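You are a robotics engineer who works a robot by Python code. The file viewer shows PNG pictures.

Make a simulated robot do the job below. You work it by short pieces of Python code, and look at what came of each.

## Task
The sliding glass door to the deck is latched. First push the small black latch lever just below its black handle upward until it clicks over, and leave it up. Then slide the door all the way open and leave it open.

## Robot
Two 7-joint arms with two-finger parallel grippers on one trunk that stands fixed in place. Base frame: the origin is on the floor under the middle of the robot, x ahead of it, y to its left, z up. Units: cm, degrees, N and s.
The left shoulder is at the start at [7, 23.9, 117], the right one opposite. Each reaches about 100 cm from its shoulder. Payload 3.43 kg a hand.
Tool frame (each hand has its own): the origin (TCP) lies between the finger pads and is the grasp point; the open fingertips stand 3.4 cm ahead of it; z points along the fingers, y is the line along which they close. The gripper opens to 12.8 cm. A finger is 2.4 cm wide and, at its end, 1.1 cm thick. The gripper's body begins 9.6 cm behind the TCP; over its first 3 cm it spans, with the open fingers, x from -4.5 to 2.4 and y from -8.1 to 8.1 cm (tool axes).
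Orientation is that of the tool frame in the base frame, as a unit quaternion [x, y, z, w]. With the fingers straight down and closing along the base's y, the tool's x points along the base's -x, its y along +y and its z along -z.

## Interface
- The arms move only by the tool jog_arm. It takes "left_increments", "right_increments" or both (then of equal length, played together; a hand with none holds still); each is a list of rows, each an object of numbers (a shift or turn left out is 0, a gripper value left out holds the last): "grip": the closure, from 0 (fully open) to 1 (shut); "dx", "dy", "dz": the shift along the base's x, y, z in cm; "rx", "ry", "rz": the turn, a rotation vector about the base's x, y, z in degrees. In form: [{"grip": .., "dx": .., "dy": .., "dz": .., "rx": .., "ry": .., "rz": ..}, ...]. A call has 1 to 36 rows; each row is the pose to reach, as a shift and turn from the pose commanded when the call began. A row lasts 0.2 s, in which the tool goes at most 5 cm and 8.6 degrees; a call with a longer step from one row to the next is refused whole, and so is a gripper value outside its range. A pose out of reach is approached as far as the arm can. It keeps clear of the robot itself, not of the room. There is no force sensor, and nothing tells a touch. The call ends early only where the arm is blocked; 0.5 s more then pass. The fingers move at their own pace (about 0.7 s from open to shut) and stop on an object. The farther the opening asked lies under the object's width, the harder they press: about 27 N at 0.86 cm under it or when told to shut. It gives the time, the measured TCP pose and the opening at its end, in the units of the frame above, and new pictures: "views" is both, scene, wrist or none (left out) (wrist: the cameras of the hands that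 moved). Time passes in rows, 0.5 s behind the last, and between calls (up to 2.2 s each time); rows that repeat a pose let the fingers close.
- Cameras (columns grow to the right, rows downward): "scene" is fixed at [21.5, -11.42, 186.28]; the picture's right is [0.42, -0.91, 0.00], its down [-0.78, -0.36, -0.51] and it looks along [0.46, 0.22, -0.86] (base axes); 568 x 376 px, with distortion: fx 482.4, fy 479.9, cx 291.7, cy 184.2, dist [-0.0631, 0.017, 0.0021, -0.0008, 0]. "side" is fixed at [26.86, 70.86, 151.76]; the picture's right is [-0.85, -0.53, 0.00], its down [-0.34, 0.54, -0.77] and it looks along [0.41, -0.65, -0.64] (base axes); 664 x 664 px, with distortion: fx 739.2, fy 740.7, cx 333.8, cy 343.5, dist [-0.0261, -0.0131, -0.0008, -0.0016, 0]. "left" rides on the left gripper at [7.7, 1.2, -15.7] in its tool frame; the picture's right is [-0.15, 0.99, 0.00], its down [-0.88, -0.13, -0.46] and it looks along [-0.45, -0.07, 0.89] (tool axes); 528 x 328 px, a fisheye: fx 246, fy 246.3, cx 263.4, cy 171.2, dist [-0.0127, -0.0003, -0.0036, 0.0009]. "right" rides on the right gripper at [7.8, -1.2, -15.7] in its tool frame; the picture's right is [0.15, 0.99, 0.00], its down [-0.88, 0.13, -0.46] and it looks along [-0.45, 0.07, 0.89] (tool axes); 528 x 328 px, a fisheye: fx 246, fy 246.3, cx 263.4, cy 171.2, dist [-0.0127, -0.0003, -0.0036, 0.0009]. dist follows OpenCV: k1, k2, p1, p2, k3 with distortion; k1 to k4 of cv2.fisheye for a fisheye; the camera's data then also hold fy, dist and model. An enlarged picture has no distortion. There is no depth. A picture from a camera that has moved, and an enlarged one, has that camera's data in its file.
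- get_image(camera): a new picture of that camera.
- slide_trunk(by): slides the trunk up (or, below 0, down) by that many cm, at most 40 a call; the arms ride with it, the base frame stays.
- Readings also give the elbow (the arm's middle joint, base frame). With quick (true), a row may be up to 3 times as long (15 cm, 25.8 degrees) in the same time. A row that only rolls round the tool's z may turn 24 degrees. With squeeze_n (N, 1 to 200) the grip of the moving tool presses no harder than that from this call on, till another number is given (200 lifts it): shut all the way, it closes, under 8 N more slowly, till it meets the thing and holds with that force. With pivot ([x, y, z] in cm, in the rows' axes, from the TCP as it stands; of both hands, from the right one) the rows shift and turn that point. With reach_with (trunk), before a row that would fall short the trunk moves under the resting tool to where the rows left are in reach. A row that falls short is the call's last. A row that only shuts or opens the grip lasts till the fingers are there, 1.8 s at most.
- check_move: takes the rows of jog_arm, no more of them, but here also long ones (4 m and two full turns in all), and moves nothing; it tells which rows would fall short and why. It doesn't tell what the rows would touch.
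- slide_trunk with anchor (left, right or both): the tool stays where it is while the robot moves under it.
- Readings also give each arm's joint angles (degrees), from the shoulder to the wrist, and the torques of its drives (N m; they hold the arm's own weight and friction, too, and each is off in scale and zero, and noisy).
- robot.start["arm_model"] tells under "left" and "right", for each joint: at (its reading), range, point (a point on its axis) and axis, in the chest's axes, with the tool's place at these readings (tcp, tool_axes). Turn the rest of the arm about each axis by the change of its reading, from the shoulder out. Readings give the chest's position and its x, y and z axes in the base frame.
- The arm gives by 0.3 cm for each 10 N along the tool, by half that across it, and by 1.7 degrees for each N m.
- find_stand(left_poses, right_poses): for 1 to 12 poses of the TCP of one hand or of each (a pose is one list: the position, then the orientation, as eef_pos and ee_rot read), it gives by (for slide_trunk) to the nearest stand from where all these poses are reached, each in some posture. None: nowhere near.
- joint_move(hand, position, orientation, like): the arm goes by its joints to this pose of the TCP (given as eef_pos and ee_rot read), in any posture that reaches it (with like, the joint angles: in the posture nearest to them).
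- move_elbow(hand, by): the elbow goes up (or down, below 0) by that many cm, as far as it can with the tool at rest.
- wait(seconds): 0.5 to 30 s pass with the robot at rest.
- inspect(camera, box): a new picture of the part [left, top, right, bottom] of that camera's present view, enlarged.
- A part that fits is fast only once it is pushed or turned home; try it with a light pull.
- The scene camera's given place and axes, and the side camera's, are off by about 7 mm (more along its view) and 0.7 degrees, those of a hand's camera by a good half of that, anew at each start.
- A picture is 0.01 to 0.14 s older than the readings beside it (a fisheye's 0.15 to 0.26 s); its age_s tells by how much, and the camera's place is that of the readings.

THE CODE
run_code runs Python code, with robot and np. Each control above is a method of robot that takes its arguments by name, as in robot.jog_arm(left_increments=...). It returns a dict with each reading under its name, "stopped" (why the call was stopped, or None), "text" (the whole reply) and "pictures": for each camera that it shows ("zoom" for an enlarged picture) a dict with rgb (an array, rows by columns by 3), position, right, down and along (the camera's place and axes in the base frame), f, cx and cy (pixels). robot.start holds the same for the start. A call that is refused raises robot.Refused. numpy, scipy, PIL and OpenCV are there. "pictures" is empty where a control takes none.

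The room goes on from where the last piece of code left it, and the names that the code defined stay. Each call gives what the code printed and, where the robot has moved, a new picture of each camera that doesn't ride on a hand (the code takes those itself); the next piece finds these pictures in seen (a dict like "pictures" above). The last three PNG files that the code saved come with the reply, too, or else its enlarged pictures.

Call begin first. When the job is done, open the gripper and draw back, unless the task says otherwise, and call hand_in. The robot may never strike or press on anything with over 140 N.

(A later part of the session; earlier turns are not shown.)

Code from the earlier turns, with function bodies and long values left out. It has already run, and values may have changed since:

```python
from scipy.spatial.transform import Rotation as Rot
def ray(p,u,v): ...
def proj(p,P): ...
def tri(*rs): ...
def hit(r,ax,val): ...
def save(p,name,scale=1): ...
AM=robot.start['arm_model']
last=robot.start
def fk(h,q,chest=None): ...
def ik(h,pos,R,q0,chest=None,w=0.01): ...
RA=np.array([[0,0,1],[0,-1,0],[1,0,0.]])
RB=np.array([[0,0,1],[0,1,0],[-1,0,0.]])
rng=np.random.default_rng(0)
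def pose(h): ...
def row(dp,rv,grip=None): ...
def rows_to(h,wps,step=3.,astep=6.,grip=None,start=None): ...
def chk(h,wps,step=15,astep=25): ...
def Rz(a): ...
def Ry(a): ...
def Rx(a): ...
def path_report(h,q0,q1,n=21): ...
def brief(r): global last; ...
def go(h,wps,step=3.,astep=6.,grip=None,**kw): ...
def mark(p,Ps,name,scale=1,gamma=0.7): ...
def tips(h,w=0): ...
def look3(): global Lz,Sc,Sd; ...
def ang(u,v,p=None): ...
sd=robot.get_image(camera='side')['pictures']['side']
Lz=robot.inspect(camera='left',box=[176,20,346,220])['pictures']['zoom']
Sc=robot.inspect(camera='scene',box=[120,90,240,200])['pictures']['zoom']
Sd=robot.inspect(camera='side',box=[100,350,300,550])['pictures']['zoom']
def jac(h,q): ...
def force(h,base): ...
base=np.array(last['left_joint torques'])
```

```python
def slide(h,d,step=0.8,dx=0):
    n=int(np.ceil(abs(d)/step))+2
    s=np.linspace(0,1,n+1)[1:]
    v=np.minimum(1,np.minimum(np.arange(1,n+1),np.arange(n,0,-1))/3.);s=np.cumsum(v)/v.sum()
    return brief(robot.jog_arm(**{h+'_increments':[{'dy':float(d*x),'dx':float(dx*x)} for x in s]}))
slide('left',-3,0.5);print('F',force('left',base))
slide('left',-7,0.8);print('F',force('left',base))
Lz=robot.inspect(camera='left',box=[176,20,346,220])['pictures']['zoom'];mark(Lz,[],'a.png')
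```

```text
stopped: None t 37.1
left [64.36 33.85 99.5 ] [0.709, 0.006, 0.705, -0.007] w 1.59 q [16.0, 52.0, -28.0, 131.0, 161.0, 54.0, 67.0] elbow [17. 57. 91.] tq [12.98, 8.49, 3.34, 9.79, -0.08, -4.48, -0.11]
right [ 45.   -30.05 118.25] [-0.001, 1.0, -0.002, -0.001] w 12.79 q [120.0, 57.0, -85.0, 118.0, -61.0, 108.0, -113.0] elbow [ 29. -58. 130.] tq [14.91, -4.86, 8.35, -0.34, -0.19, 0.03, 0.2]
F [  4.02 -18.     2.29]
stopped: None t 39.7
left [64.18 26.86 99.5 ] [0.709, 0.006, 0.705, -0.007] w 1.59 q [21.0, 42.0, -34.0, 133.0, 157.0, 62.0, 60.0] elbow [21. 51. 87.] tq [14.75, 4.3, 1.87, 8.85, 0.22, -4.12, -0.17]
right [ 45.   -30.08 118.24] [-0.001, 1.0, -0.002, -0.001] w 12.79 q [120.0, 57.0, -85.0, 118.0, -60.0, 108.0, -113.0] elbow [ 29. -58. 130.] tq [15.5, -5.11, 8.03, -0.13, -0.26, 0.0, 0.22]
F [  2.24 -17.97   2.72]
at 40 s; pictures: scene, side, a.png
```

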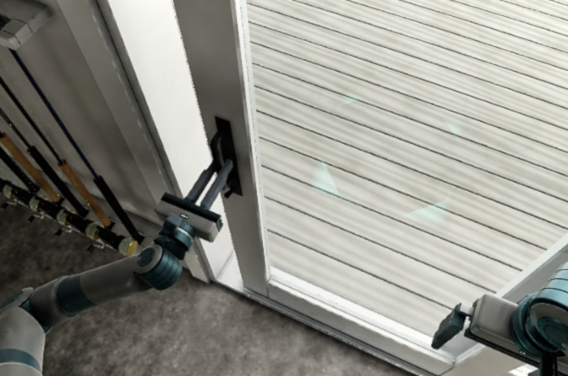

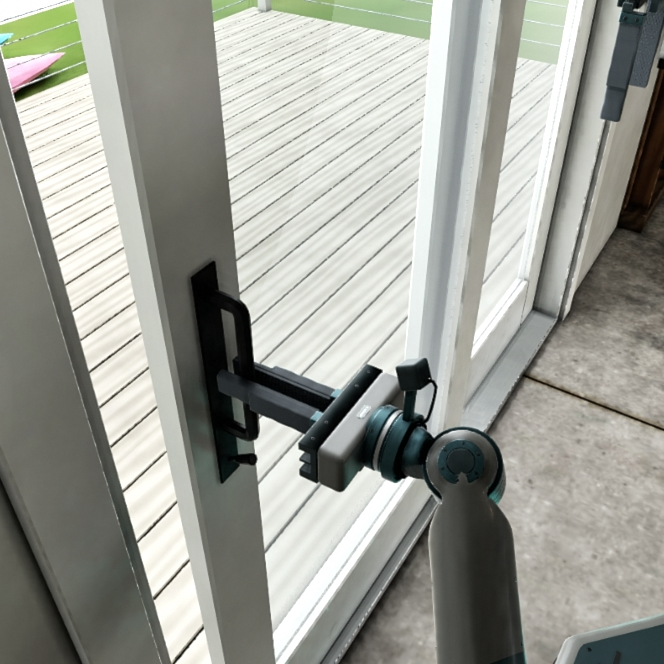

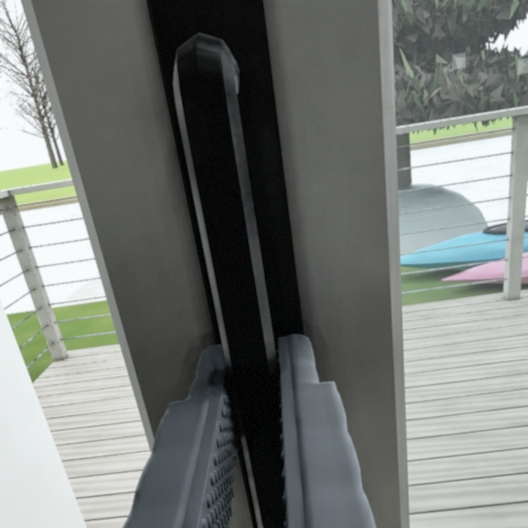

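```python
print(robot.check_move(left_increments=[{'dy':-d} for d in range(3,34,3)])['text'])
r=slide('left',-15,1.3);print('F',force('left',base))
if r['stopped'] is None and abs(force('left',base)[0])<20:
    r=slide('left',-15,1.3);print('F',force('left',base))
Lz=robot.inspect(camera='left',box=[176,20,346,220])['pictures']['zoom'];mark(Lz,[],'a.png')
```

```text
every row is in reach
stopped: None t 42.8
left [64.23 11.6  99.56] [0.708, 0.007, 0.706, -0.008] w 1.59 q [27.0, 20.0, -46.0, 129.0, 145.0, 73.0, 51.0] elbow [28. 36. 81.] tq [16.32, -3.12, -0.38, 6.52, 1.05, -3.58, -0.14]
right [ 44.84 -30.33 118.21] [-0.001, 1.0, -0.001, -0.001] w 12.79 q [120.0, 57.0, -85.0, 118.0, -60.0, 108.0, -113.0] elbow [ 29. -58. 130.] tq [14.93, -5.22, 8.13, -0.22, -0.27, -0.04, 0.18]
F [ -1.76 -18.87   2.52]
stopped: None t 46.2
left [64.2  -3.38 99.44] [0.707, 0.006, 0.707, -0.007] w 1.59 q [30.0, 2.0, -55.0, 116.0, 133.0, 78.0, 50.0] elbow [30. 22. 81.] tq [16.32, -11.28, -1.27, 5.62, 0.9, -3.41, -0.11]
right [ 44.88 -30.34 118.17] [-0.001, 1.0, -0.001, -0.001] w 12.79 q [121.0, 57.0, -86.0, 118.0, -60.0, 107.0, -114.0] elbow [ 29. -58. 131.] tq [14.83, -4.54, 8.61, -0.59, -0.27, 0.09, 0.2]
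F [ -8.8  -18.68   3.85]
at 46 s; pictures: scene, side, a.png
```

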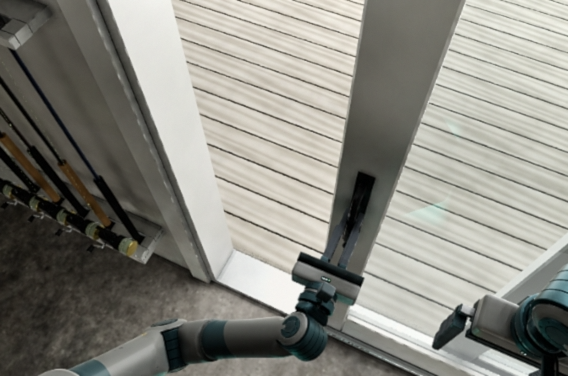

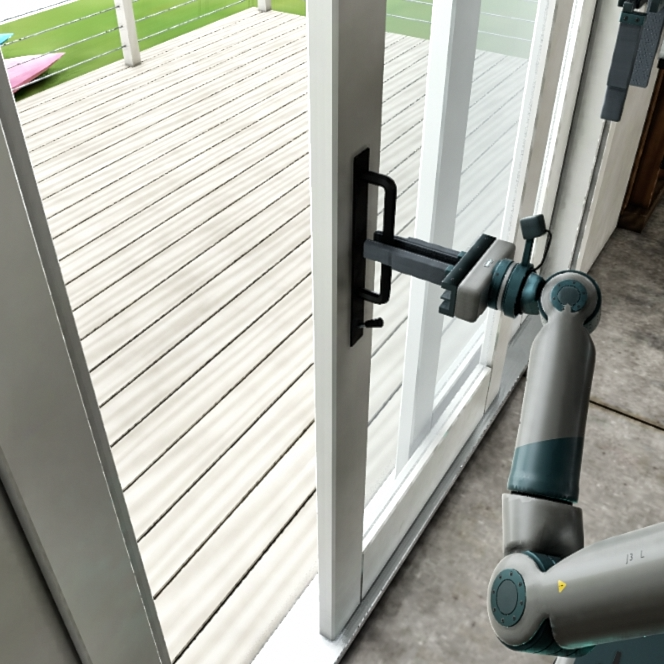

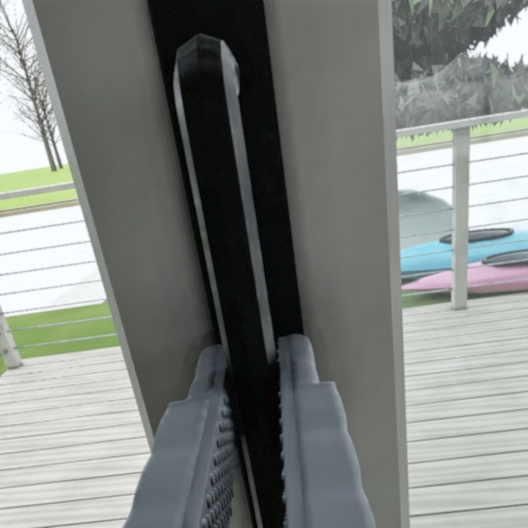

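```python
brief(robot.jog_arm(left_increments=[{'dy':0.4},{'dy':0.8},{'dy':0.8}]))
brief(robot.jog_arm(left_increments=[{'grip':0.55}]))
go('left',[([55,-3.4,99.5],RA)],step=1.5)
go('left',[([55,15,95],RA),([50,33,84],RA)],step=3)
q0=np.array(last['right_joint angles'])
for nm,R in [('A',RA),('B',RB)]:
    sols=[]
    for i in range(60):
        qs=rng.uniform(*np.array(AM['right']['range']).T)*0.7
        q,e=ik('right',np.array([55,-3.4,99.5]),R,qs,w=0.002)
        if e<0.1:
            pr=path_report('right',q0,q)
            sols.append((np.abs(q-q0).sum(),q,pr))
    sols.sort(key=lambda s:s[0])
    for d,q,pr in sols[:12]: print(nm,round(d),q.round(0),'elbow',pr[-1,4:7].round(0),'maxx',pr[:,3].max().round(1),'y',pr[:,1].min().round(),pr[:,1].max().round())
```

```text
stopped: None t 47.5
left [64.2  -3.36 99.44] [0.707, 0.001, 0.707, -0.002] w 1.59 q [30.0, 2.0, -55.0, 117.0, 134.0, 77.0, 50.0] elbow [30. 23. 81.] tq [15.65, -1.66, 6.76, 5.88, -1.85, 0.38, -0.12]
right [ 44.92 -30.5  118.11] [-0.001, 1.0, 0.0, -0.001] w 12.79 q [121.0, 57.0, -86.0, 118.0, -60.0, 107.0, -114.0] elbow [ 29. -58. 130.] tq [14.95, -5.34, 8.3, -0.2, -0.16, 0.02, 0.28]
stopped: None t 49.4
left [64.17 -3.2  99.39] [0.708, 0.0, 0.706, -0.001] w 5.72 q [31.0, 3.0, -55.0, 117.0, 135.0, 77.0, 51.0] elbow [31. 24. 81.] tq [16.68, -5.05, 3.85, 5.35, -1.17, -0.76, 0.03]
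right [ 44.84 -30.39 118.11] [-0.001, 1.0, 0.0, -0.001] w 12.79 q [121.0, 57.0, -86.0, 118.0, -60.0, 107.0, -114.0] elbow [ 29. -58. 131.] tq [14.77, -5.03, 8.16, -0.17, -0.26, 0.01, 0.21]
stopped: None t 51.5
left [54.98 -3.25 99.67] [0.708, 0.001, 0.706, -0.003] w 5.72 q [24.0, 2.0, -61.0, 128.0, 126.0, 84.0, 45.0] elbow [26. 22. 78.] tq [12.0, -6.14, 2.88, 5.07, -1.09, -0.88, 0.07]
right [ 44.86 -30.38 118.11] [-0.001, 1.0, 0.0, -0.001] w 12.79 q [121.0, 57.0, -86.0, 118.0, -60.0, 107.0, -114.0] elbow [ 29. -58. 131.] tq [14.92, -5.26, 8.36, -0.04, -0.18, 0.03, 0.24]
stopped: None t 55.3
left [49.9  32.8  84.04] [0.707, -0.001, 0.708, 0.002] w 5.72 q [-8.0, 57.0, -40.0, 130.0, 116.0, 55.0, 101.0] elbow [ 6. 59. 92.] tq [4.74, 14.04, 5.27, 6.38, -1.06, 0.3, -0.03]
right [ 44.88 -30.31 118.19] [-0.001, 1.0, -0.001, -0.001] w 12.79 q [121.0, 57.0, -86.0, 118.0, -60.0, 107.0, -114.0] elbow [ 29. -58. 131.] tq [15.43, -4.97, 8.29, 0.06, -0.24, 0.02, 0.22]
A 364 [  49.   19.  -85.  135.  -41. -107. -110.] elbow [ 39. -35.  90.] maxx 62.5 y -30.0 10.0
A 367 [  52.   19.  -88.  135.  -40. -109. -108.] elbow [ 40. -35.  92.] maxx 62.7 y -30.0 10.0
A 381 [  58.   19.  -94.  135.  -36. -113. -102.] elbow [ 42. -35.  95.] maxx 63.2 y -30.0 10.0
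A 381 [  58.   19.  -94.  135.  -36. -113. -102.] elbow [ 42. -35.  95.] maxx 63.2 y -30.0 10.0
A 381 [  58.   19.  -94.  135.  -36. -113. -102.] elbow [ 42. -35.  95.] maxx 63.2 y -30.0 10.0
A 381 [  58.   19.  -94.  135.  -36. -113. -102.] elbow [ 42. -35.  95.] maxx 63.2 y -30.0 10.0
A 381 [  58.   19.  -94.  135.  -36. -113. -102.] elbow [ 42. -35.  95.] maxx 63.2 y -30.0 10.0
A 381 [  58.   19.  -94.  135.  -36. -113. -102.] elbow [ 42. -35.  95.] maxx 63.2 y -30.0 10.0
A 381 [  58.   19.  -94.  135.  -36. -113. -102.] elbow [ 42. -35.  95.] maxx 63.2 y -30.0 10.0
A 381 [  58.   19.  -94.  135.  -36. -113. -102.] elbow [ 42. -35.  95.] maxx 63.2 y -30.0 10.0
A 386 [  34.   16.  -70.  135.  -46.  -94. -123.] elbow [ 32. -33.  83.] maxx 61.4 y -30.0 11.0
A 387 [  34.   16.  -69.  135.  -46.  -94. -124.] elbow [ 32. -33.  83.] maxx 61.3 y -30.0 11.0
B 346 [  58.   19.  -94.  135.  144.  113. -102.] elbow [ 42. -35.  95.] maxx 60.3 y -30.0 -3.0
B 346 [  58.   19.  -94.  135.  144.  113. -102.] elbow [ 42. -35.  95.] maxx 60.3 y -30.0 -3.0
B 401 [  29.   14.  -64.  135.  133.   89. -129.] elbow [ 28. -31.  80.] maxx 60.8 y -30.0 -3.0
B 416 [  25.   12.  -60.  135.  132.   85. -132.] elbow [ 27. -30.  79.] maxx 60.8 y -30.0 -3.0
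B 466 [  15.    5.  -49.  135.  131.   74. -142.] elbow [ 20. -25.  76.] maxx 61.0 y -30.0 -3.0
B 487 [  11.    1.  -45.  135.  132.   69. -146.] elbow [ 17. -22.  75.] maxx 61.1 y -30.0 -3.0
B 524 [   5.   -6.  -39.  135.  134.   61. -155.] elbow [ 13. -18.  75.] maxx 61.3 y -30.0 -3.0
B 535 [   3.   -8.  -37.  135.  134.   59. -157.] elbow [ 12. -16.  75.] maxx 61.3 y -30.0 -3.0
B 538 [   3.   -8.  -37.  135.  134.   58. -158.] elbow [ 12. -16.  75.] maxx 61.4 y -30.0 -3.0
B 540 [   2.   -9.  -36.  135.  135.   58. -159.] elbow [ 11. -15.  75.] maxx 61.4 y -30.0 -3.0
B 548 [ 31.  15. -66. 135. -47. -91.  54.] elbow [ 30. -32.  82.] maxx 60.3 y -30.0 11.0
B 549 [ 30.  14. -65. 135. -47. -91.  53.] elbow [ 30. -32.  81.] maxx 60.2 y -30.0 11.0
at 55 s; pictures: scene, side
```

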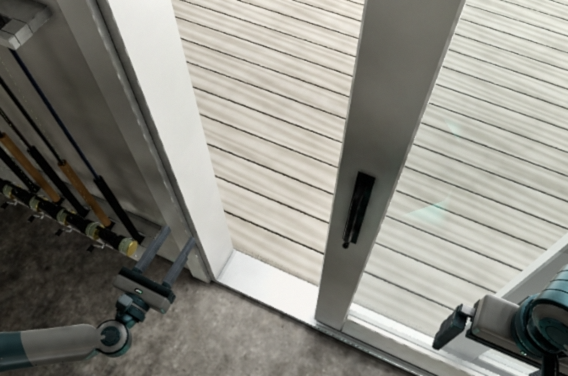

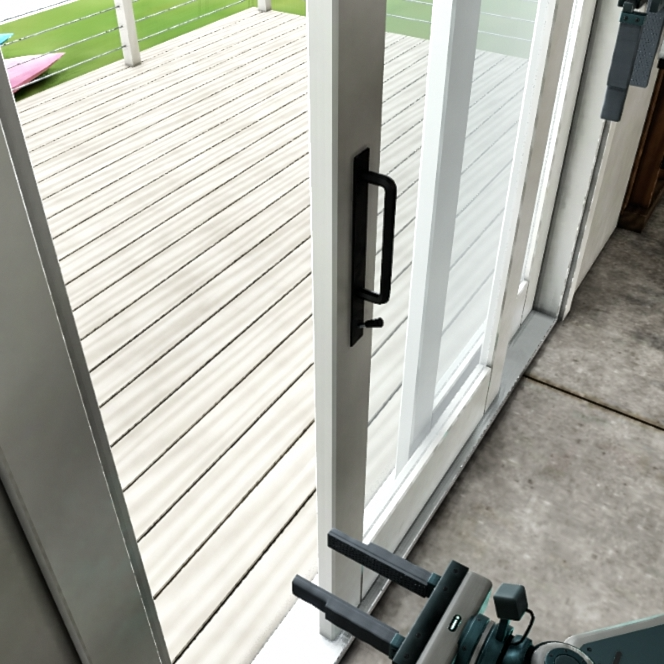

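```python
q0=np.array(last['right_joint angles'])
for tgt in ([50,-25,88],[52,-20,90],[52,-10,92]):
    q1,e=ik('right',np.array(tgt),RA,np.array([15,35,-50,130,-45,-70,-130.]))
    pr=path_report('right',q0,q1,11);print(q1,e);print(pr.round(0))
    wps=[fk('right',q0+(q1-q0)*s)[:2] for s in np.linspace(0,1,13)[1:]]
    chk('right',wps+[([56,-3.4,99.5],RA),([64.2,-3.4,99.5],RA),([64.2,-52,99.5],RA)])
```

```text
[  -1.87   46.43  -44.23  137.52  -54.84  -60.75 -100.12] 0.018910780431925
[[ 45. -30. 118.  49.  29. -58. 130.  45. -30. 142.]
 [ 46. -22. 113.  51.  32. -58. 126.  47. -29. 135.]
 [ 46. -15. 109.  52.  34. -57. 121.  49. -28. 129.]
 [ 46.  -9. 107.  53.  35. -57. 115.  49. -27. 122.]
 [ 46.  -4. 107.  54.  34. -56. 109.  48. -26. 115.]
 [ 47.  -2. 107.  55.  32. -56. 103.  46. -26. 109.]
 [ 50.  -2. 107.  55.  30. -55.  98.  44. -25. 103.]
 [ 52.  -5. 105.  58.  26. -55.  93.  40. -25.  98.]
 [ 54. -11. 101.  60.  20. -54.  90.  36. -25.  94.]
 [ 53. -17.  95.  59.  15. -54.  87.  31. -25.  91.]
 [ 50. -25.  88.  53.   8. -53.  86.  26. -25.  88.]]
right hand would fall short: row 12, 13, 14, 15, 16, 17, 18, 19 (row 12: joint 3, 6 at its end (1 is at the shoulder); short by 1.8 cm and 64.0 degrees; another posture of the arm reaches the last pose; with reach_with the robot looks for a place from which the rows are in reach)
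[   4.26   37.75  -46.77  137.88  -50.54  -64.14 -111.  ] 0.010325800392309226
[[ 45. -30. 118.  49.  29. -58. 130.  45. -30. 142.]
 [ 46. -22. 113.  51.  32. -57. 126.  47. -28. 136.]
 [ 46. -14. 110.  51.  35. -56. 121.  49. -27. 129.]
 [ 45.  -7. 108.  52.  36. -55. 116.  49. -25. 123.]
 [ 45.  -1. 109.  53.  36. -55. 110.  48. -24. 116.]
 [ 46.   1. 110.  54.  35. -54. 104.  47. -22. 111.]
 [ 49.   1. 110.  55.  33. -53.  98.  44. -22. 105.]
 [ 52.  -2. 109.  57.  29. -51.  92.  41. -21. 100.]
 [ 54.  -6. 105.  60.  24. -50.  88.  37. -20.  96.]
 [ 55. -13.  98.  60.  18. -49.  84.  33. -20.  93.]
 [ 52. -20.  90.  55.  12. -48.  82.  28. -20.  90.]]
right hand would fall short: row 12, 13, 14, 15, 16, 17, 18, 19 (row 12: joint 3, 6 at its end (1 is at the shoulder); short by 1.7 cm and 54.0 degrees; another posture of the arm reaches the last pose; with reach_with the robot looks for a place from which the rows are in reach)
[   9.84   22.15  -54.51  135.98  -53.76  -71.37 -123.03] 0.005389893303350531
[[ 45. -30. 118.  49.  29. -58. 130.  45. -30. 142.]
 [ 46. -21. 113.  52.  33. -57. 127.  47. -27. 136.]
 [ 46. -11. 110.  52.  36. -55. 122.  49. -24. 129.]
 [ 45.  -3. 109.  51.  39. -53. 116.  49. -21. 123.]
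 [ 44.   3. 109.  51.  40. -51. 110.  48. -19. 116.]
 [ 44.   7. 111.  52.  39. -49. 103.  47. -17. 111.]
 [ 46.   8. 112.  53.  37. -47.  97.  44. -15. 105.]
 [ 50.   6. 112.  55.  34. -45.  90.  41. -13. 101.]
 [ 53.   2. 108.  58.  29. -42.  85.  37. -12.  97.]
 [ 54.  -4. 101.  59.  23. -40.  80.  33. -11.  94.]
 [ 52. -10.  92.  55.  16. -38.  77.  28. -10.  92.]]
right hand would fall short: row 12, 13, 14, 15, 16, 17, 18 (row 12: joint 3, 6 at its end (1 is at the shoulder); short by 1.2 cm and 37.0 degrees; another posture of the arm reaches the last pose; with reach_with the robot looks for a place from which the rows are in reach)
at 55 s; pictures: scene, side
```

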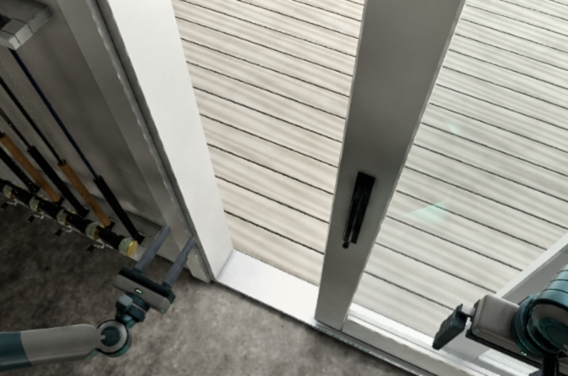

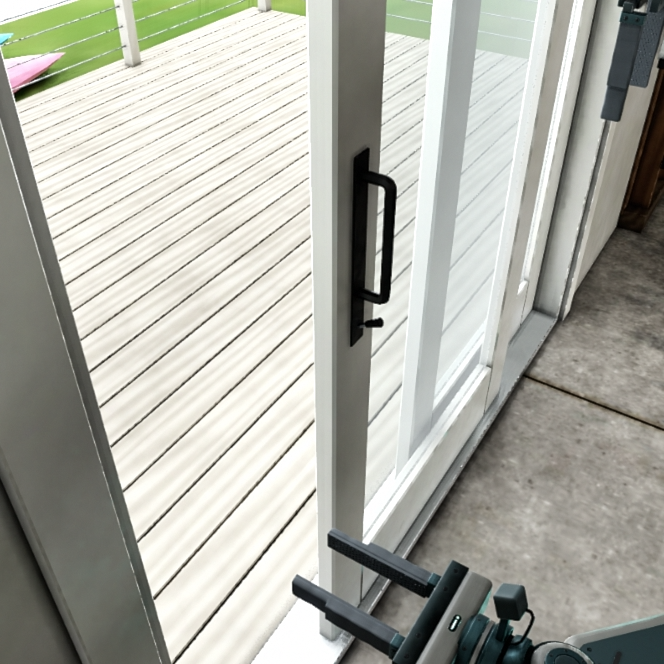

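```python
q1,e=ik('right',np.array([47,-25,83]),RA,np.array([-5,40,-40,130,-55,-55,-100.]))
pr=path_report('right',q0,q1,11);print(q1,e);print(pr.round(0))
def piece(s0,s1,n=3):
    wps=[fk('right',q0+(q1-q0)*s)[:2] for s in np.linspace(s0,s1,n+1)[1:]]
    c=chk('right',wps)
    if 'every row' not in c['text']: return False
    r=go('right',wps,step=3,astep=7,grip=0.55)
    ez=fk('right',q0+(q1-q0)*s1)[2][3][2]
    d=ez-last['right_elbow'][2];print('elbow d',d,'plan',(q0+(q1-q0)*s1).round())
    if abs(d)>1.5: brief(robot.move_elbow(hand='right',by=float(d)))
    return True
piece(0,0.25) and piece(0.25,0.5)
```

```text
[-12.16  42.82 -40.   132.54 -65.79 -53.96 -93.77] 0.007428461869727812
[[ 45. -30. 118.  49.  29. -58. 130.  45. -30. 142.]
 [ 46. -23. 112.  51.  32. -58. 125.  48. -29. 135.]
 [ 47. -15. 108.  53.  34. -57. 120.  49. -28. 128.]
 [ 47.  -9. 105.  54.  35. -56. 113.  50. -27. 120.]
 [ 47.  -4. 104.  55.  34. -56. 107.  49. -26. 113.]
 [ 48.  -2. 103.  56.  32. -55. 101.  47. -25. 106.]
 [ 50.  -2. 102.  56.  28. -54.  95.  44. -25. 100.]
 [ 52.  -5.  99.  59.  23. -54.  90.  40. -25.  94.]
 [ 53. -10.  95.  59.  17. -53.  87.  35. -25.  89.]
 [ 51. -17.  89.  57.  10. -52.  85.  30. -25.  86.]
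 [ 47. -25.  83.  50.   3. -52.  84.  23. -25.  83.]]
every row is in reach
stopped: None t 57.8
left [49.89 32.77 84.05] [0.706, -0.001, 0.708, 0.001] w 5.72 q [-8.0, 57.0, -40.0, 130.0, 117.0, 55.0, 101.0] elbow [ 6. 59. 92.] tq [4.04, 14.14, 5.5, 5.97, -1.11, 0.19, 0.03]
right [ 46.77 -11.49 106.24] [0.042, 0.934, 0.345, -0.081] w 5.74 q [95.0, 54.0, -84.0, 123.0, -59.0, 62.0, -110.0] elbow [ 34. -57. 119.] tq [17.7, 0.37, 9.78, 2.43, 0.17, -0.59, 0.22]
elbow d -2.879220647657746 plan [  88.   54.  -75.  122.  -62.   67. -109.]
stopped: None t 58.6
left [50.09 32.79 83.92] [0.706, -0.001, 0.708, 0.002] w 5.72 q [-8.0, 57.0, -40.0, 130.0, 116.0, 55.0, 101.0] elbow [ 6. 58. 92.] tq [4.6, 14.99, 5.63, 6.51, -1.07, 0.28, 0.0]
right [ 46.84 -11.5  106.21] [0.042, 0.934, 0.346, -0.081] w 5.74 q [90.0, 54.0, -79.0, 123.0, -61.0, 64.0, -109.0] elbow [ 35. -57. 118.] tq [18.03, 1.41, 9.92, 2.38, 0.25, -0.54, 0.27]
every row is in reach
stopped: None t 60.9
left [50.08 32.81 83.95] [0.706, 0.0, 0.708, 0.0] w 5.72 q [-8.0, 57.0, -40.0, 130.0, 116.0, 55.0, 101.0] elbow [ 6. 59. 92.] tq [4.48, 14.06, 5.4, 5.88, -1.2, 0.19, 0.03]
right [ 48.35  -1.93 103.06] [0.224, 0.72, 0.637, -0.163] w 5.74 q [61.0, 52.0, -72.0, 126.0, -56.0, 21.0, -110.0] elbow [ 33. -56. 104.] tq [16.62, 6.45, 9.64, 6.68, 0.01, -0.77, 0.19]
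elbow d -3.357100286747283 plan [  54.   50.  -63.  125.  -63.   27. -104.]
stopped: None t 61.8
left [50.09 32.81 83.97] [0.706, -0.001, 0.708, 0.002] w 5.72 q [-8.0, 57.0, -40.0, 130.0, 117.0, 55.0, 101.0] elbow [ 6. 59. 92.] tq [3.87, 14.1, 5.24, 5.92, -1.2, 0.13, 0.05]
right [ 48.32  -1.92 103.04] [0.223, 0.72, 0.637, -0.163] w 5.74 q [56.0, 51.0, -65.0, 126.0, -63.0, 25.0, -104.0] elbow [ 32. -55. 102.] tq [16.19, 7.19, 9.64, 6.37, 0.05, -0.8, 0.28]
at 62 s; pictures: scene, side
```

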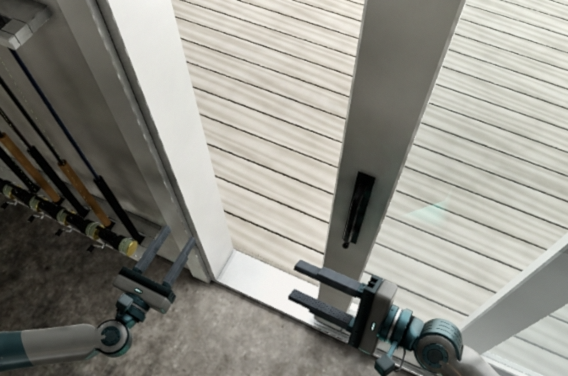

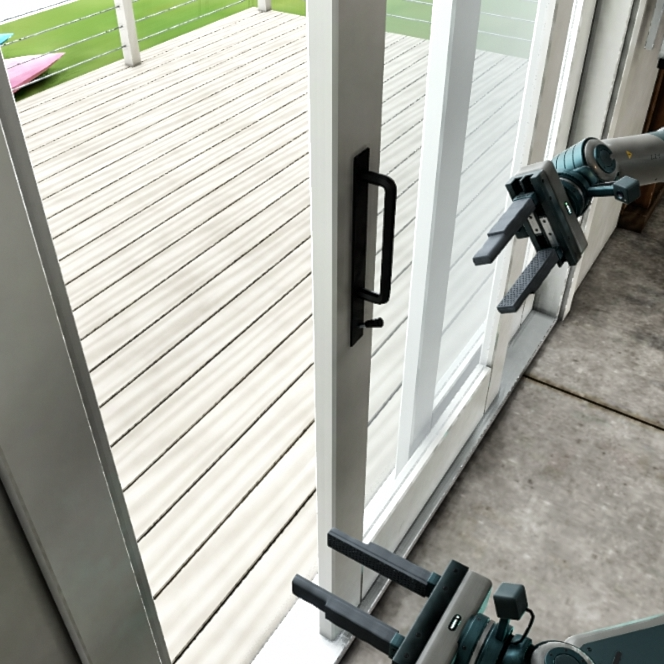

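```python
piece(0.5,0.75) and piece(0.75,0.95)
chk('right',[([52,-20,90],RA),([56,-3.4,99.5],RA),([64.2,-3.4,99.5],RA),([64.2,-52,99.5],RA)],step=5,astep=10)
```

```text
every row is in reach
stopped: None t 64.2
left [50.09 32.82 83.94] [0.706, -0.001, 0.708, 0.002] w 5.72 q [-8.0, 57.0, -40.0, 130.0, 117.0, 55.0, 101.0] elbow [ 6. 59. 92.] tq [4.48, 14.12, 5.4, 6.2, -1.16, 0.22, 0.0]
right [52.42 -6.94 97.38] [0.487, 0.375, 0.772, -0.161] w 5.74 q [19.0, 45.0, -49.0, 130.0, -61.0, -12.0, -104.0] elbow [ 19. -53.  87.] tq [10.71, 10.46, 6.89, 10.6, -0.37, -0.3, 0.18]
elbow d 0.9913523691342618 plan [ 21.  46. -52. 129. -64. -14. -99.]
every row is in reach
stopped: None t 67.1
left [50.08 32.82 83.95] [0.706, -0.001, 0.708, 0.002] w 5.72 q [-8.0, 57.0, -40.0, 130.0, 117.0, 55.0, 101.0] elbow [ 6. 58. 92.] tq [3.98, 14.75, 5.48, 6.16, -1.14, 0.19, 0.03]
right [ 49.69 -20.67  86.4 ] [0.673, 0.073, 0.735, -0.045] w 5.74 q [-9.0, 41.0, -37.0, 132.0, -64.0, -42.0, -98.0] elbow [  4. -50.  83.] tq [4.26, 10.79, 4.6, 11.58, -0.96, 0.18, 0.2]
elbow d 1.2363204397617693 plan [ -6.  44. -42. 132. -66. -46. -95.]
every row is in reach
at 67 s; pictures: scene, side
```

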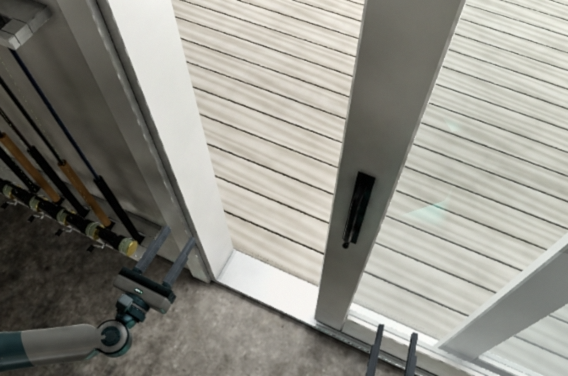

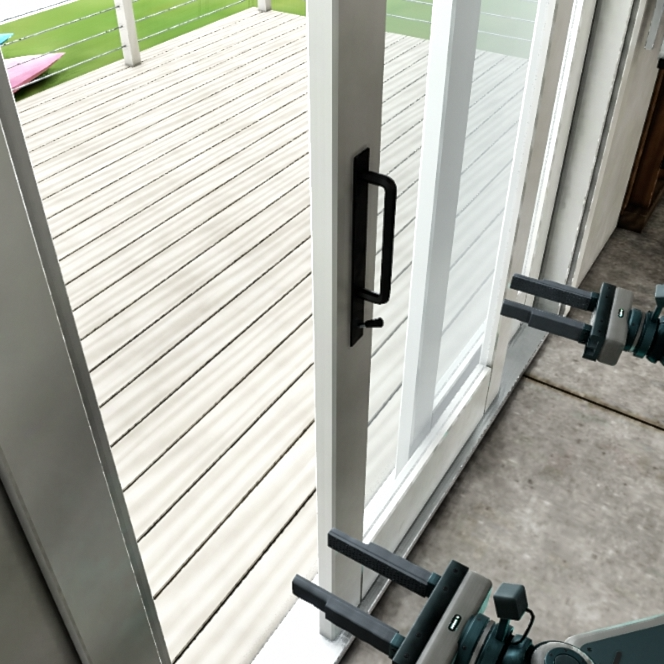

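```python
go('right',[([52,-20,90],RA),([56,-3.4,99.5],RA)],step=2.5)
brief(robot.wait(seconds=0.5))
Rz_=robot.inspect(camera='right',box=[176,20,346,220])['pictures']['zoom']
mark(Rz_,[[65,-3.4,z] for z in range(92,110,2)]+tips('right',last['right_width']),'a.png')
chk('right',[([64.2,-3.4,99.5],RA),([64.2,-52,99.5],RA)],step=3,astep=10)
```

```text
stopped: None t 69.7
left [50.07 32.84 83.94] [0.706, 0.0, 0.708, 0.001] w 5.72 q [-8.0, 57.0, -40.0, 130.0, 117.0, 55.0, 101.0] elbow [ 6. 58. 92.] tq [4.59, 14.6, 5.48, 5.83, -1.16, 0.15, 0.06]
right [55.9  -3.35 99.49] [0.707, 0.0, 0.707, -0.002] w 5.74 q [18.0, 7.0, -51.0, 134.0, -48.0, -76.0, -139.0] elbow [ 22. -26.  77.] tq [11.64, -1.37, 3.38, 10.25, -0.96, 1.01, 0.27]
stopped: None t 70.2
left [50.09 32.8  84.09] [0.706, 0.0, 0.708, 0.0] w 5.72 q [-8.0, 57.0, -40.0, 130.0, 117.0, 55.0, 101.0] elbow [ 6. 58. 92.] tq [4.25, 15.01, 5.34, 6.17, -1.13, 0.2, 0.01]
right [55.91 -3.33 99.5 ] [0.706, 0.001, 0.708, -0.002] w 5.74 q [18.0, 7.0, -51.0, 134.0, -48.0, -76.0, -139.0] elbow [ 22. -26.  77.] tq [10.88, -1.3, 3.13, 10.1, -1.0, 0.99, 0.24]
every row is in reach
at 70 s; pictures: scene, side, a.png
```

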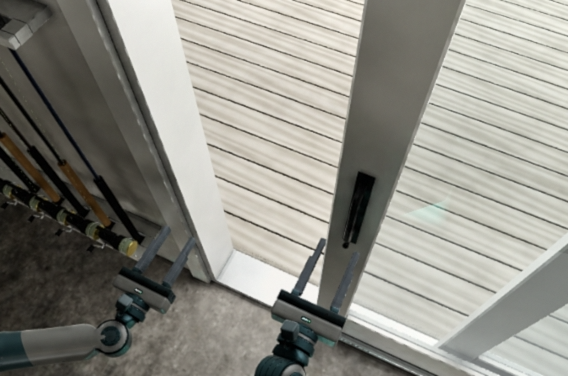

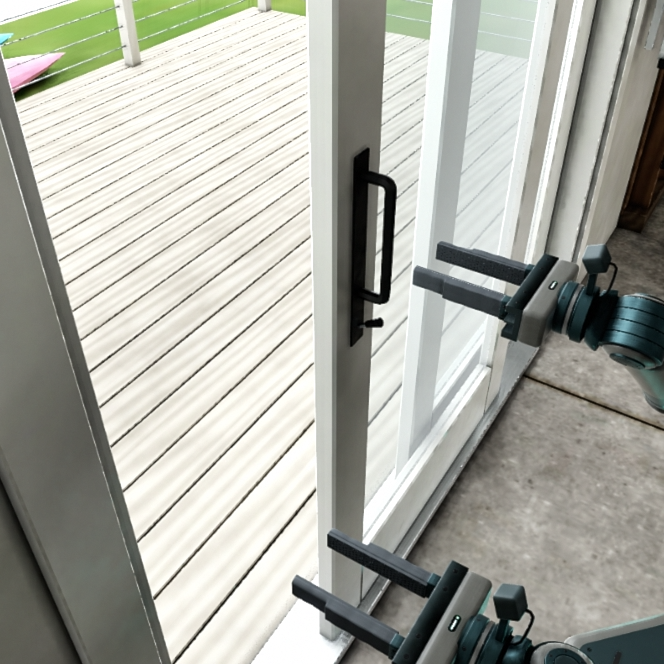

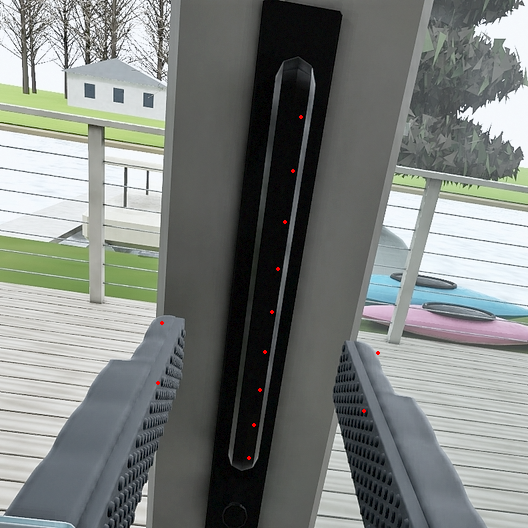

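```python
go('right',[([62,-3.3,99.5],RA),([64.2,-3.3,99.5],RA)],step=1)
base=np.array(last['right_joint torques'])
brief(robot.jog_arm(right_increments=[{'grip':1}]))
print('F',force('right',base))
if 1.3<last['right_width']<1.9:
    r=slide('right',-4,0.5);print('F',force('right',base))
    if r['stopped'] is None and abs(force('right',base)[1])<30:
        r=slide('right',-21,1.3);print('F',force('right',base))
```

```text
stopped: None t 72.7
left [50.1  32.8  84.09] [0.706, 0.0, 0.708, 0.001] w 5.72 q [-8.0, 57.0, -40.0, 130.0, 117.0, 55.0, 101.0] elbow [ 6. 59. 92.] tq [3.95, 14.81, 5.43, 6.14, -1.18, 0.21, 0.05]
right [64.19 -3.4  99.45] [0.708, -0.002, 0.707, 0.002] w 5.74 q [25.0, 7.0, -46.0, 123.0, -41.0, -71.0, -136.0] elbow [ 27. -27.  79.] tq [14.96, -1.68, 4.14, 10.28, -0.97, 0.94, 0.22]
stopped: None t 73.4
left [50.09 32.84 84.08] [0.705, 0.0, 0.709, 0.002] w 5.72 q [-8.0, 57.0, -40.0, 130.0, 117.0, 55.0, 101.0] elbow [ 6. 59. 92.] tq [4.8, 14.1, 5.09, 6.43, -1.07, 0.18, -0.03]
right [64.25 -3.35 99.42] [0.708, -0.001, 0.706, 0.002] w 1.57 q [25.0, 7.0, -46.0, 123.0, -41.0, -71.0, -136.0] elbow [ 27. -27.  79.] tq [14.44, -0.96, 4.87, 10.2, -1.62, 0.23, 0.19]
F [-2.25 -3.69 -0.47]
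stopped: None t 75.8
left [50.08 32.84 84.05] [0.705, 0.0, 0.709, 0.002] w 5.72 q [-8.0, 57.0, -40.0, 130.0, 117.0, 55.0, 100.0] elbow [ 6. 58. 92.] tq [3.81, 14.89, 5.78, 5.94, -1.2, 0.21, 0.05]
right [64.35 -6.89 99.61] [0.708, 0.004, 0.707, -0.004] w 1.57 q [24.0, 12.0, -43.0, 126.0, -37.0, -69.0, -135.0] elbow [ 27. -31.  79.] tq [14.7, 6.69, 11.69, 9.52, -3.75, -2.01, 0.2]
F [ -0.49 -17.85  -0.26]
stopped: None t 80.1
left [50.05 32.84 83.92] [0.706, 0.001, 0.709, 0.002] w 5.72 q [-8.0, 57.0, -40.0, 130.0, 117.0, 55.0, 101.0] elbow [ 6. 59. 91.] tq [3.91, 14.76, 5.45, 6.13, -1.11, 0.19, -0.02]
right [ 64.16 -27.92  99.61] [0.707, 0.004, 0.707, -0.005] w 1.57 q [16.0, 40.0, -26.0, 132.0, -18.0, -56.0, -126.0] elbow [ 19. -50.  85.] tq [12.0, 16.16, 13.01, 6.16, -3.37, -2.47, 0.25]
F [ -6.31 -21.65   1.41]
at 80 s; pictures: scene, side
```

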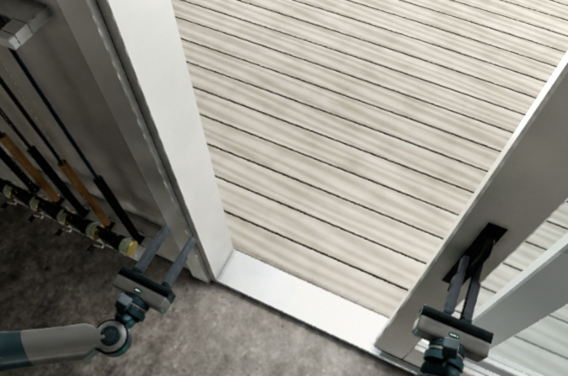

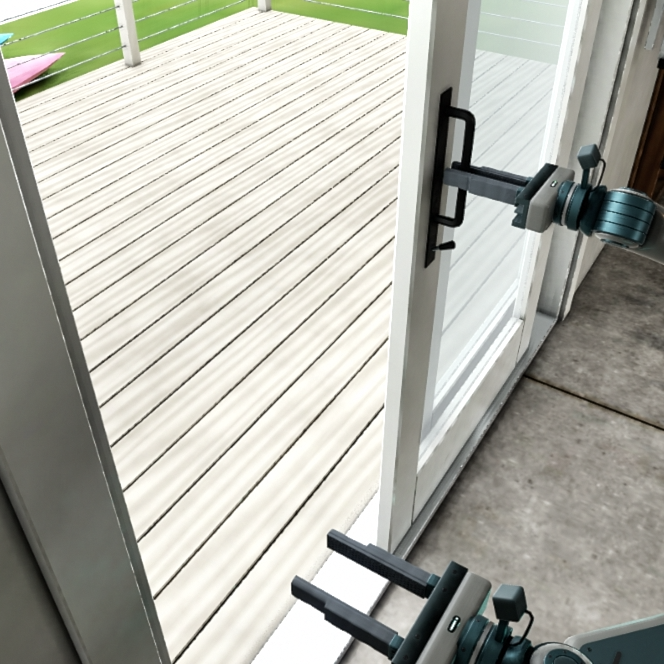

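```python
y0=last['right_eef_pos'][1];cmd=y0
base2=np.array(last['right_joint torques'])
for i in range(30):
    yp=last['right_eef_pos'][1]
    last=robot.jog_arm(right_increments=[{'dy':-0.27},{'dy':-0.54},{'dy':-0.8}]);cmd-=0.8
    F=force('right',base2);y=last['right_eef_pos'][1]
    print(i,last['right_eef_pos'],'moved %.2f lag %.2f'%(y-yp,y-cmd),F,last['right_width'],last['stopped'])
    if last['stopped'] or y-cmd>0.7 or F[1]<-14: break
brief(last)
Sd=robot.inspect(camera='side',box=[440,200,620,400])['pictures']['zoom'];mark(Sd,[],'c.png',gamma=1)
```

```text
0 [64.3, -28.59, 99.47] moved -0.67 lag 0.13 [ 3.5  -0.86 -0.28] 1.57 None
1 [64.21, -29.34, 99.57] moved -0.75 lag 0.18 [ 1.42 -0.61 -0.92] 1.57 None
2 [64.16, -30.28, 99.45] moved -0.94 lag 0.04 [ 2.05 -0.13 -0.67] 1.57 None
3 [64.17, -30.89, 99.42] moved -0.61 lag 0.23 [ 1.63 -1.6  -2.83] 1.57 None
4 [64.2, -31.87, 99.48] moved -0.98 lag 0.05 [ 2.2  -0.44 -2.45] 1.57 None
5 [64.26, -32.63, 99.45] moved -0.76 lag 0.09 [ 5.75  0.4  -0.93] 1.57 None
6 [64.13, -33.53, 99.44] moved -0.90 lag -0.01 [ 5.36 -0.64 -2.54] 1.57 None
7 [64.25, -34.28, 99.5] moved -0.75 lag 0.04 [ 5.87 -0.29 -2.43] 1.57 None
8 [64.28, -35.04, 99.44] moved -0.76 lag 0.08 [ 4.25 -1.66 -2.72] 1.57 None
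9 [64.29, -35.76, 99.52] moved -0.72 lag 0.16 [ 6.57 -1.45 -1.81] 1.57 None
10 [64.27, -36.58, 99.57] moved -0.82 lag 0.14 [ 8.8  -0.22 -1.71] 1.57 None
11 [64.28, -37.47, 99.48] moved -0.89 lag 0.05 [ 7.37 -0.7  -3.72] 1.57 None
12 [64.29, -38.1, 99.43] moved -0.63 lag 0.22 [ 8.27 -0.78 -1.03] 1.57 None
13 [64.28, -38.46, 99.47] moved -0.36 lag 0.66 [ 6.97 -8.57 -3.02] 1.57 None
14 [64.28, -38.48, 99.47] moved -0.02 lag 1.44 [  2.3  -32.45  -3.73] 1.58 None
stopped: None t 96.8
left [50.18 33.12 83.78] [0.706, 0.001, 0.709, 0.003] w 5.72 q [-8.0, 56.0, -40.0, 130.0, 117.0, 55.0, 100.0] elbow [ 6. 58. 92.] tq [4.86, 13.94, 5.13, 6.14, -1.05, 0.17, -0.01]
right [ 64.28 -38.48  99.47] [0.708, 0.011, 0.706, -0.011] w 1.58 q [6.0, 54.0, -14.0, 127.0, -12.0, -40.0, -116.0] elbow [ 13. -58.  91.] tq [10.67, 28.62, 23.06, -8.22, -4.25, -9.67, 0.3]
at 97 s; pictures: scene, side, c.png
```

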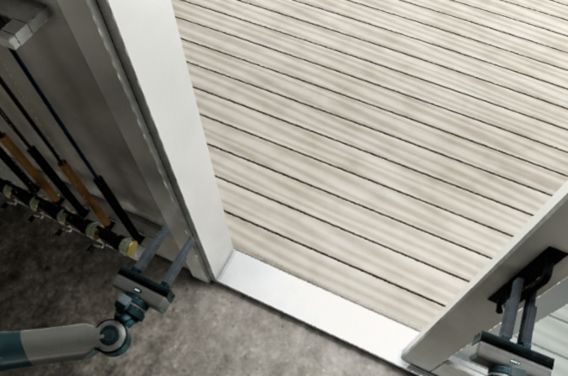

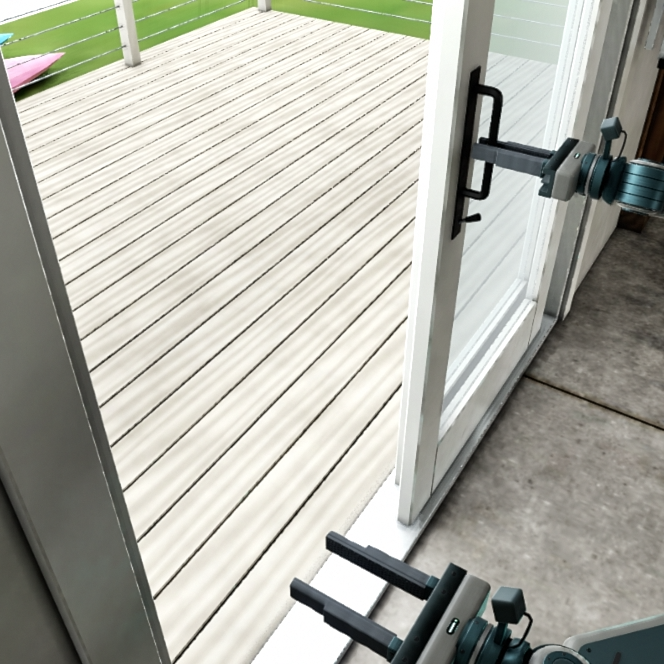

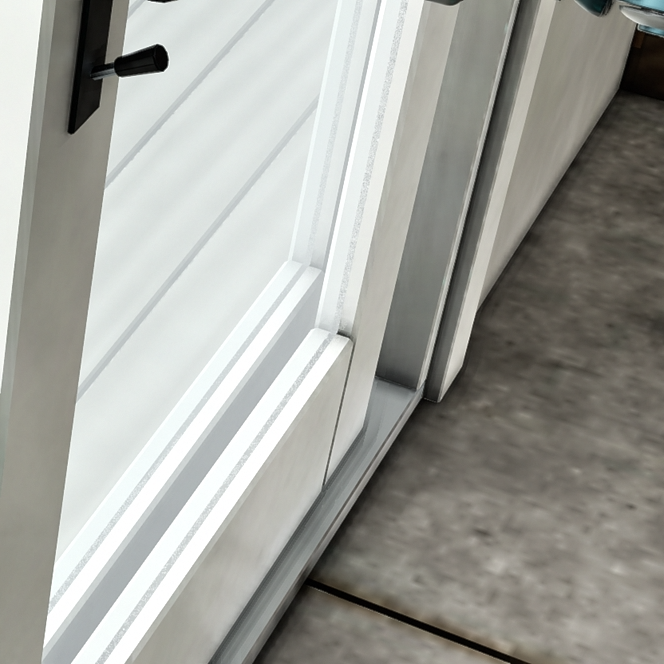

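```python
brief(robot.jog_arm(right_increments=[{'dy':0.6},{'dy':1.2},{'dy':1.8},{'dy':1.8}]))
print(force('right',base2))
brief(robot.jog_arm(right_increments=[{'grip':0.5}]))
brief(robot.jog_arm(right_increments=[{'dx':-1.5*i} for i in range(1,7)]))
brief(robot.wait(seconds=1))
R1=robot.get_image(camera='right')['pictures']['right'];save(R1,'a.png',2)
print(hit(ray(Sd,362,428),0,70),hit(ray(Sd,362,428),2,2),hit(ray(Sd,420,392),2,2),hit(ray(Sd,375,377),2,2))
```

```text
stopped: None t 98.1
left [50.02 32.9  83.92] [0.705, -0.001, 0.709, 0.002] w 5.72 q [-8.0, 57.0, -40.0, 130.0, 117.0, 55.0, 101.0] elbow [ 6. 59. 91.] tq [4.6, 14.78, 5.26, 6.35, -1.1, 0.29, -0.02]
right [ 64.27 -38.46  99.48] [0.708, 0.001, 0.706, -0.001] w 1.57 q [8.0, 52.0, -15.0, 128.0, -12.0, -43.0, -118.0] elbow [ 14. -57.  91.] tq [12.04, 18.2, 10.15, 7.22, -1.26, -0.34, 0.18]
[12.05 11.25 -3.  ]
stopped: None t 98.9
left [50.12 32.76 83.83] [0.706, -0.001, 0.708, 0.001] w 5.72 q [-8.0, 57.0, -40.0, 130.0, 117.0, 55.0, 101.0] elbow [ 6. 59. 92.] tq [4.1, 14.28, 5.38, 6.22, -1.06, 0.18, 0.02]
right [ 64.4  -38.71  99.53] [0.708, -0.002, 0.707, 0.003] w 6.38 q [8.0, 52.0, -15.0, 128.0, -12.0, -44.0, -118.0] elbow [ 14. -57.  90.] tq [10.02, 16.31, 8.18, 8.96, -1.1, 0.49, 0.18]
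stopped: None t 100.6
left [50.11 32.72 83.82] [0.706, -0.001, 0.709, 0.002] w 5.72 q [-8.0, 57.0, -40.0, 130.0, 116.0, 55.0, 101.0] elbow [ 6. 58. 92.] tq [4.91, 14.16, 5.42, 5.96, -1.05, 0.21, -0.03]
right [ 55.44 -38.77  99.55] [0.708, -0.002, 0.707, 0.002] w 6.38 q [-10.0, 55.0, -4.0, 140.0, -18.0, -45.0, -114.0] elbow [  6. -59.  92.] tq [5.15, 16.86, 7.47, 9.18, -1.11, 0.42, 0.2]
stopped: None t 101.6
left [50.14 32.72 83.82] [0.707, -0.001, 0.708, 0.002] w 5.72 q [-8.0, 57.0, -40.0, 130.0, 116.0, 55.0, 101.0] elbow [ 6. 59. 92.] tq [4.3, 14.59, 5.5, 6.16, -1.12, 0.2, 0.0]
right [ 55.42 -38.73  99.54] [0.708, -0.001, 0.707, 0.002] w 6.38 q [-10.0, 54.0, -4.0, 140.0, -18.0, -46.0, -114.0] elbow [  6. -59.  91.] tq [5.67, 16.96, 7.52, 9.01, -1.03, 0.5, 0.23]
[  70.   -125.81    0.73] [  69.64 -124.16    2.  ] [  66.73 -132.8     2.  ] [  71.4 -132.8    2. ]
at 102 s; pictures: scene, side, a.png
```

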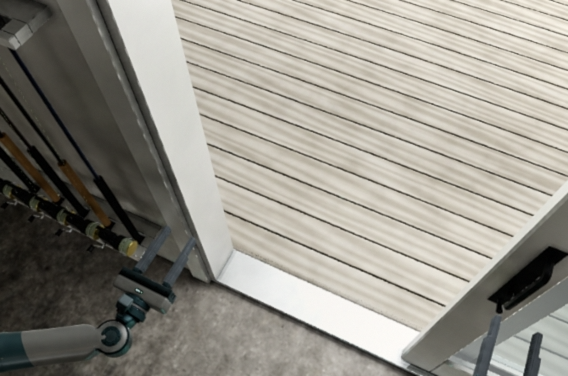

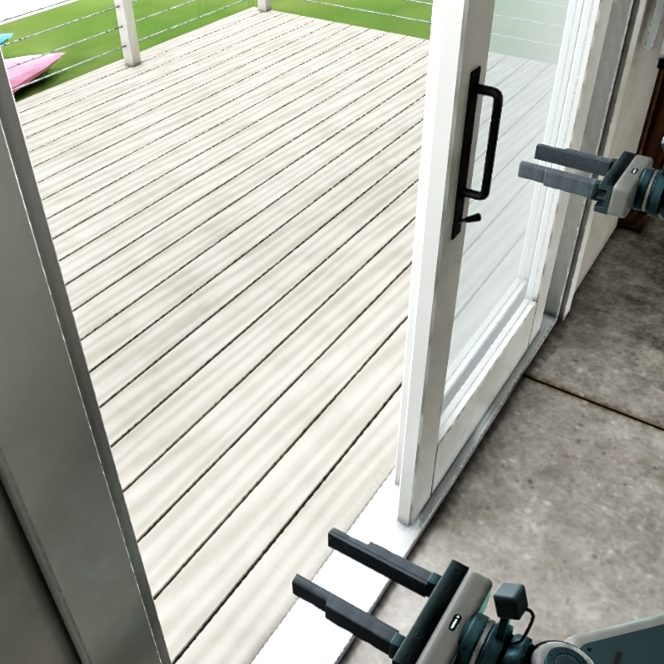

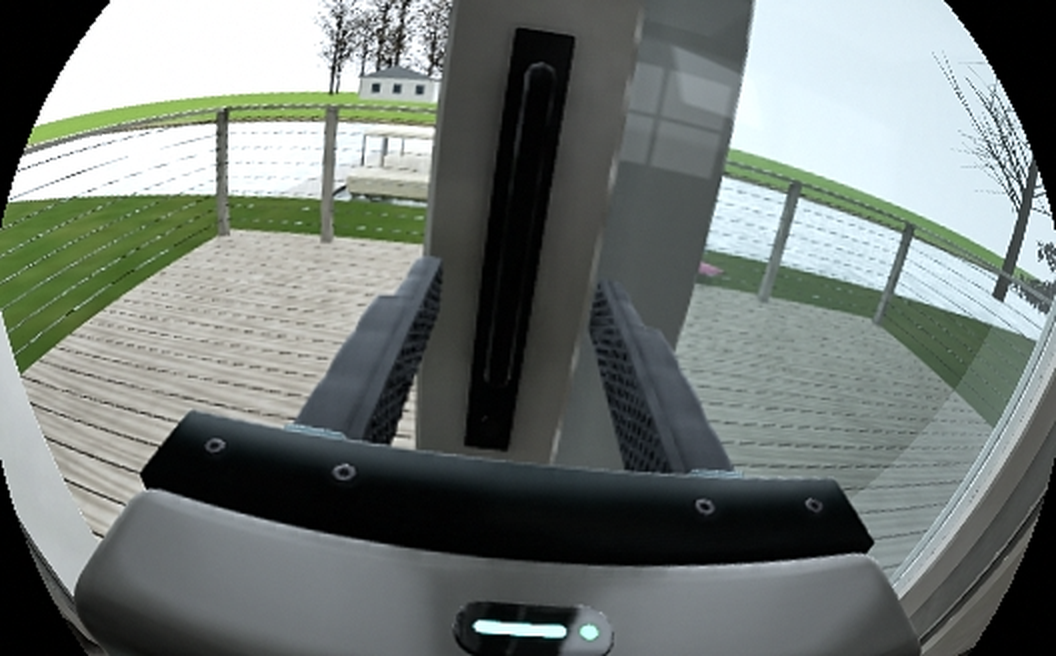

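```python
Rv=Rz(-55)@RA
w=[([50,-48,95],Rz(-25)@RA),([44,-62,92],Rv)]
c=chk('right',w,5,8)
if 'every row' in c['text']:
    go('right',w,step=2.5,astep=5)
    brief(robot.wait(seconds=0.5))
    R1=robot.get_image(camera='right')['pictures']['right'];save(R1,'a.png',2)
    print(proj(R1,[70,-128,2]),proj(R1,[70,-128,205]))
Sd=robot.inspect(camera='side',box=[490,240,600,360])['pictures']['zoom'];mark(Sd,[],'b.png',gamma=1)
Sd2=robot.inspect(camera='side',box=[420,150,530,260])['pictures']['zoom'];mark(Sd2,[],'c.png',gamma=1)
```

```text
every row is in reach
stopped: None t 104.5
left [50.13 32.73 83.83] [0.706, -0.001, 0.708, 0.002] w 5.72 q [-8.0, 57.0, -40.0, 130.0, 117.0, 55.0, 101.0] elbow [ 6. 59. 92.] tq [4.09, 14.58, 5.44, 6.1, -1.13, 0.21, 0.02]
right [ 43.98 -62.06  92.01] [0.628, -0.328, 0.626, 0.325] w 6.38 q [-19.0, 33.0, 13.0, 131.0, -43.0, -70.0, -113.0] elbow [ -2. -48.  82.] tq [2.21, 14.84, 5.88, 10.28, -1.31, 0.48, 0.2]
stopped: None t 105.0
left [50.13 32.73 83.82] [0.706, -0.001, 0.708, 0.002] w 5.72 q [-8.0, 57.0, -40.0, 130.0, 117.0, 55.0, 101.0] elbow [ 6. 59. 92.] tq [4.43, 14.37, 5.45, 6.14, -1.11, 0.19, 0.0]
right [ 44.   -62.06  91.99] [0.628, -0.329, 0.626, 0.326] w 6.38 q [-19.0, 33.0, 13.0, 131.0, -43.0, -70.0, -113.0] elbow [ -2. -48.  82.] tq [2.86, 14.39, 5.96, 10.8, -1.26, 0.52, 0.19]
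[269.8  266.93] [ 341.71 -141.24]
at 105 s; pictures: scene, side, a.png, b.png, c.png
```

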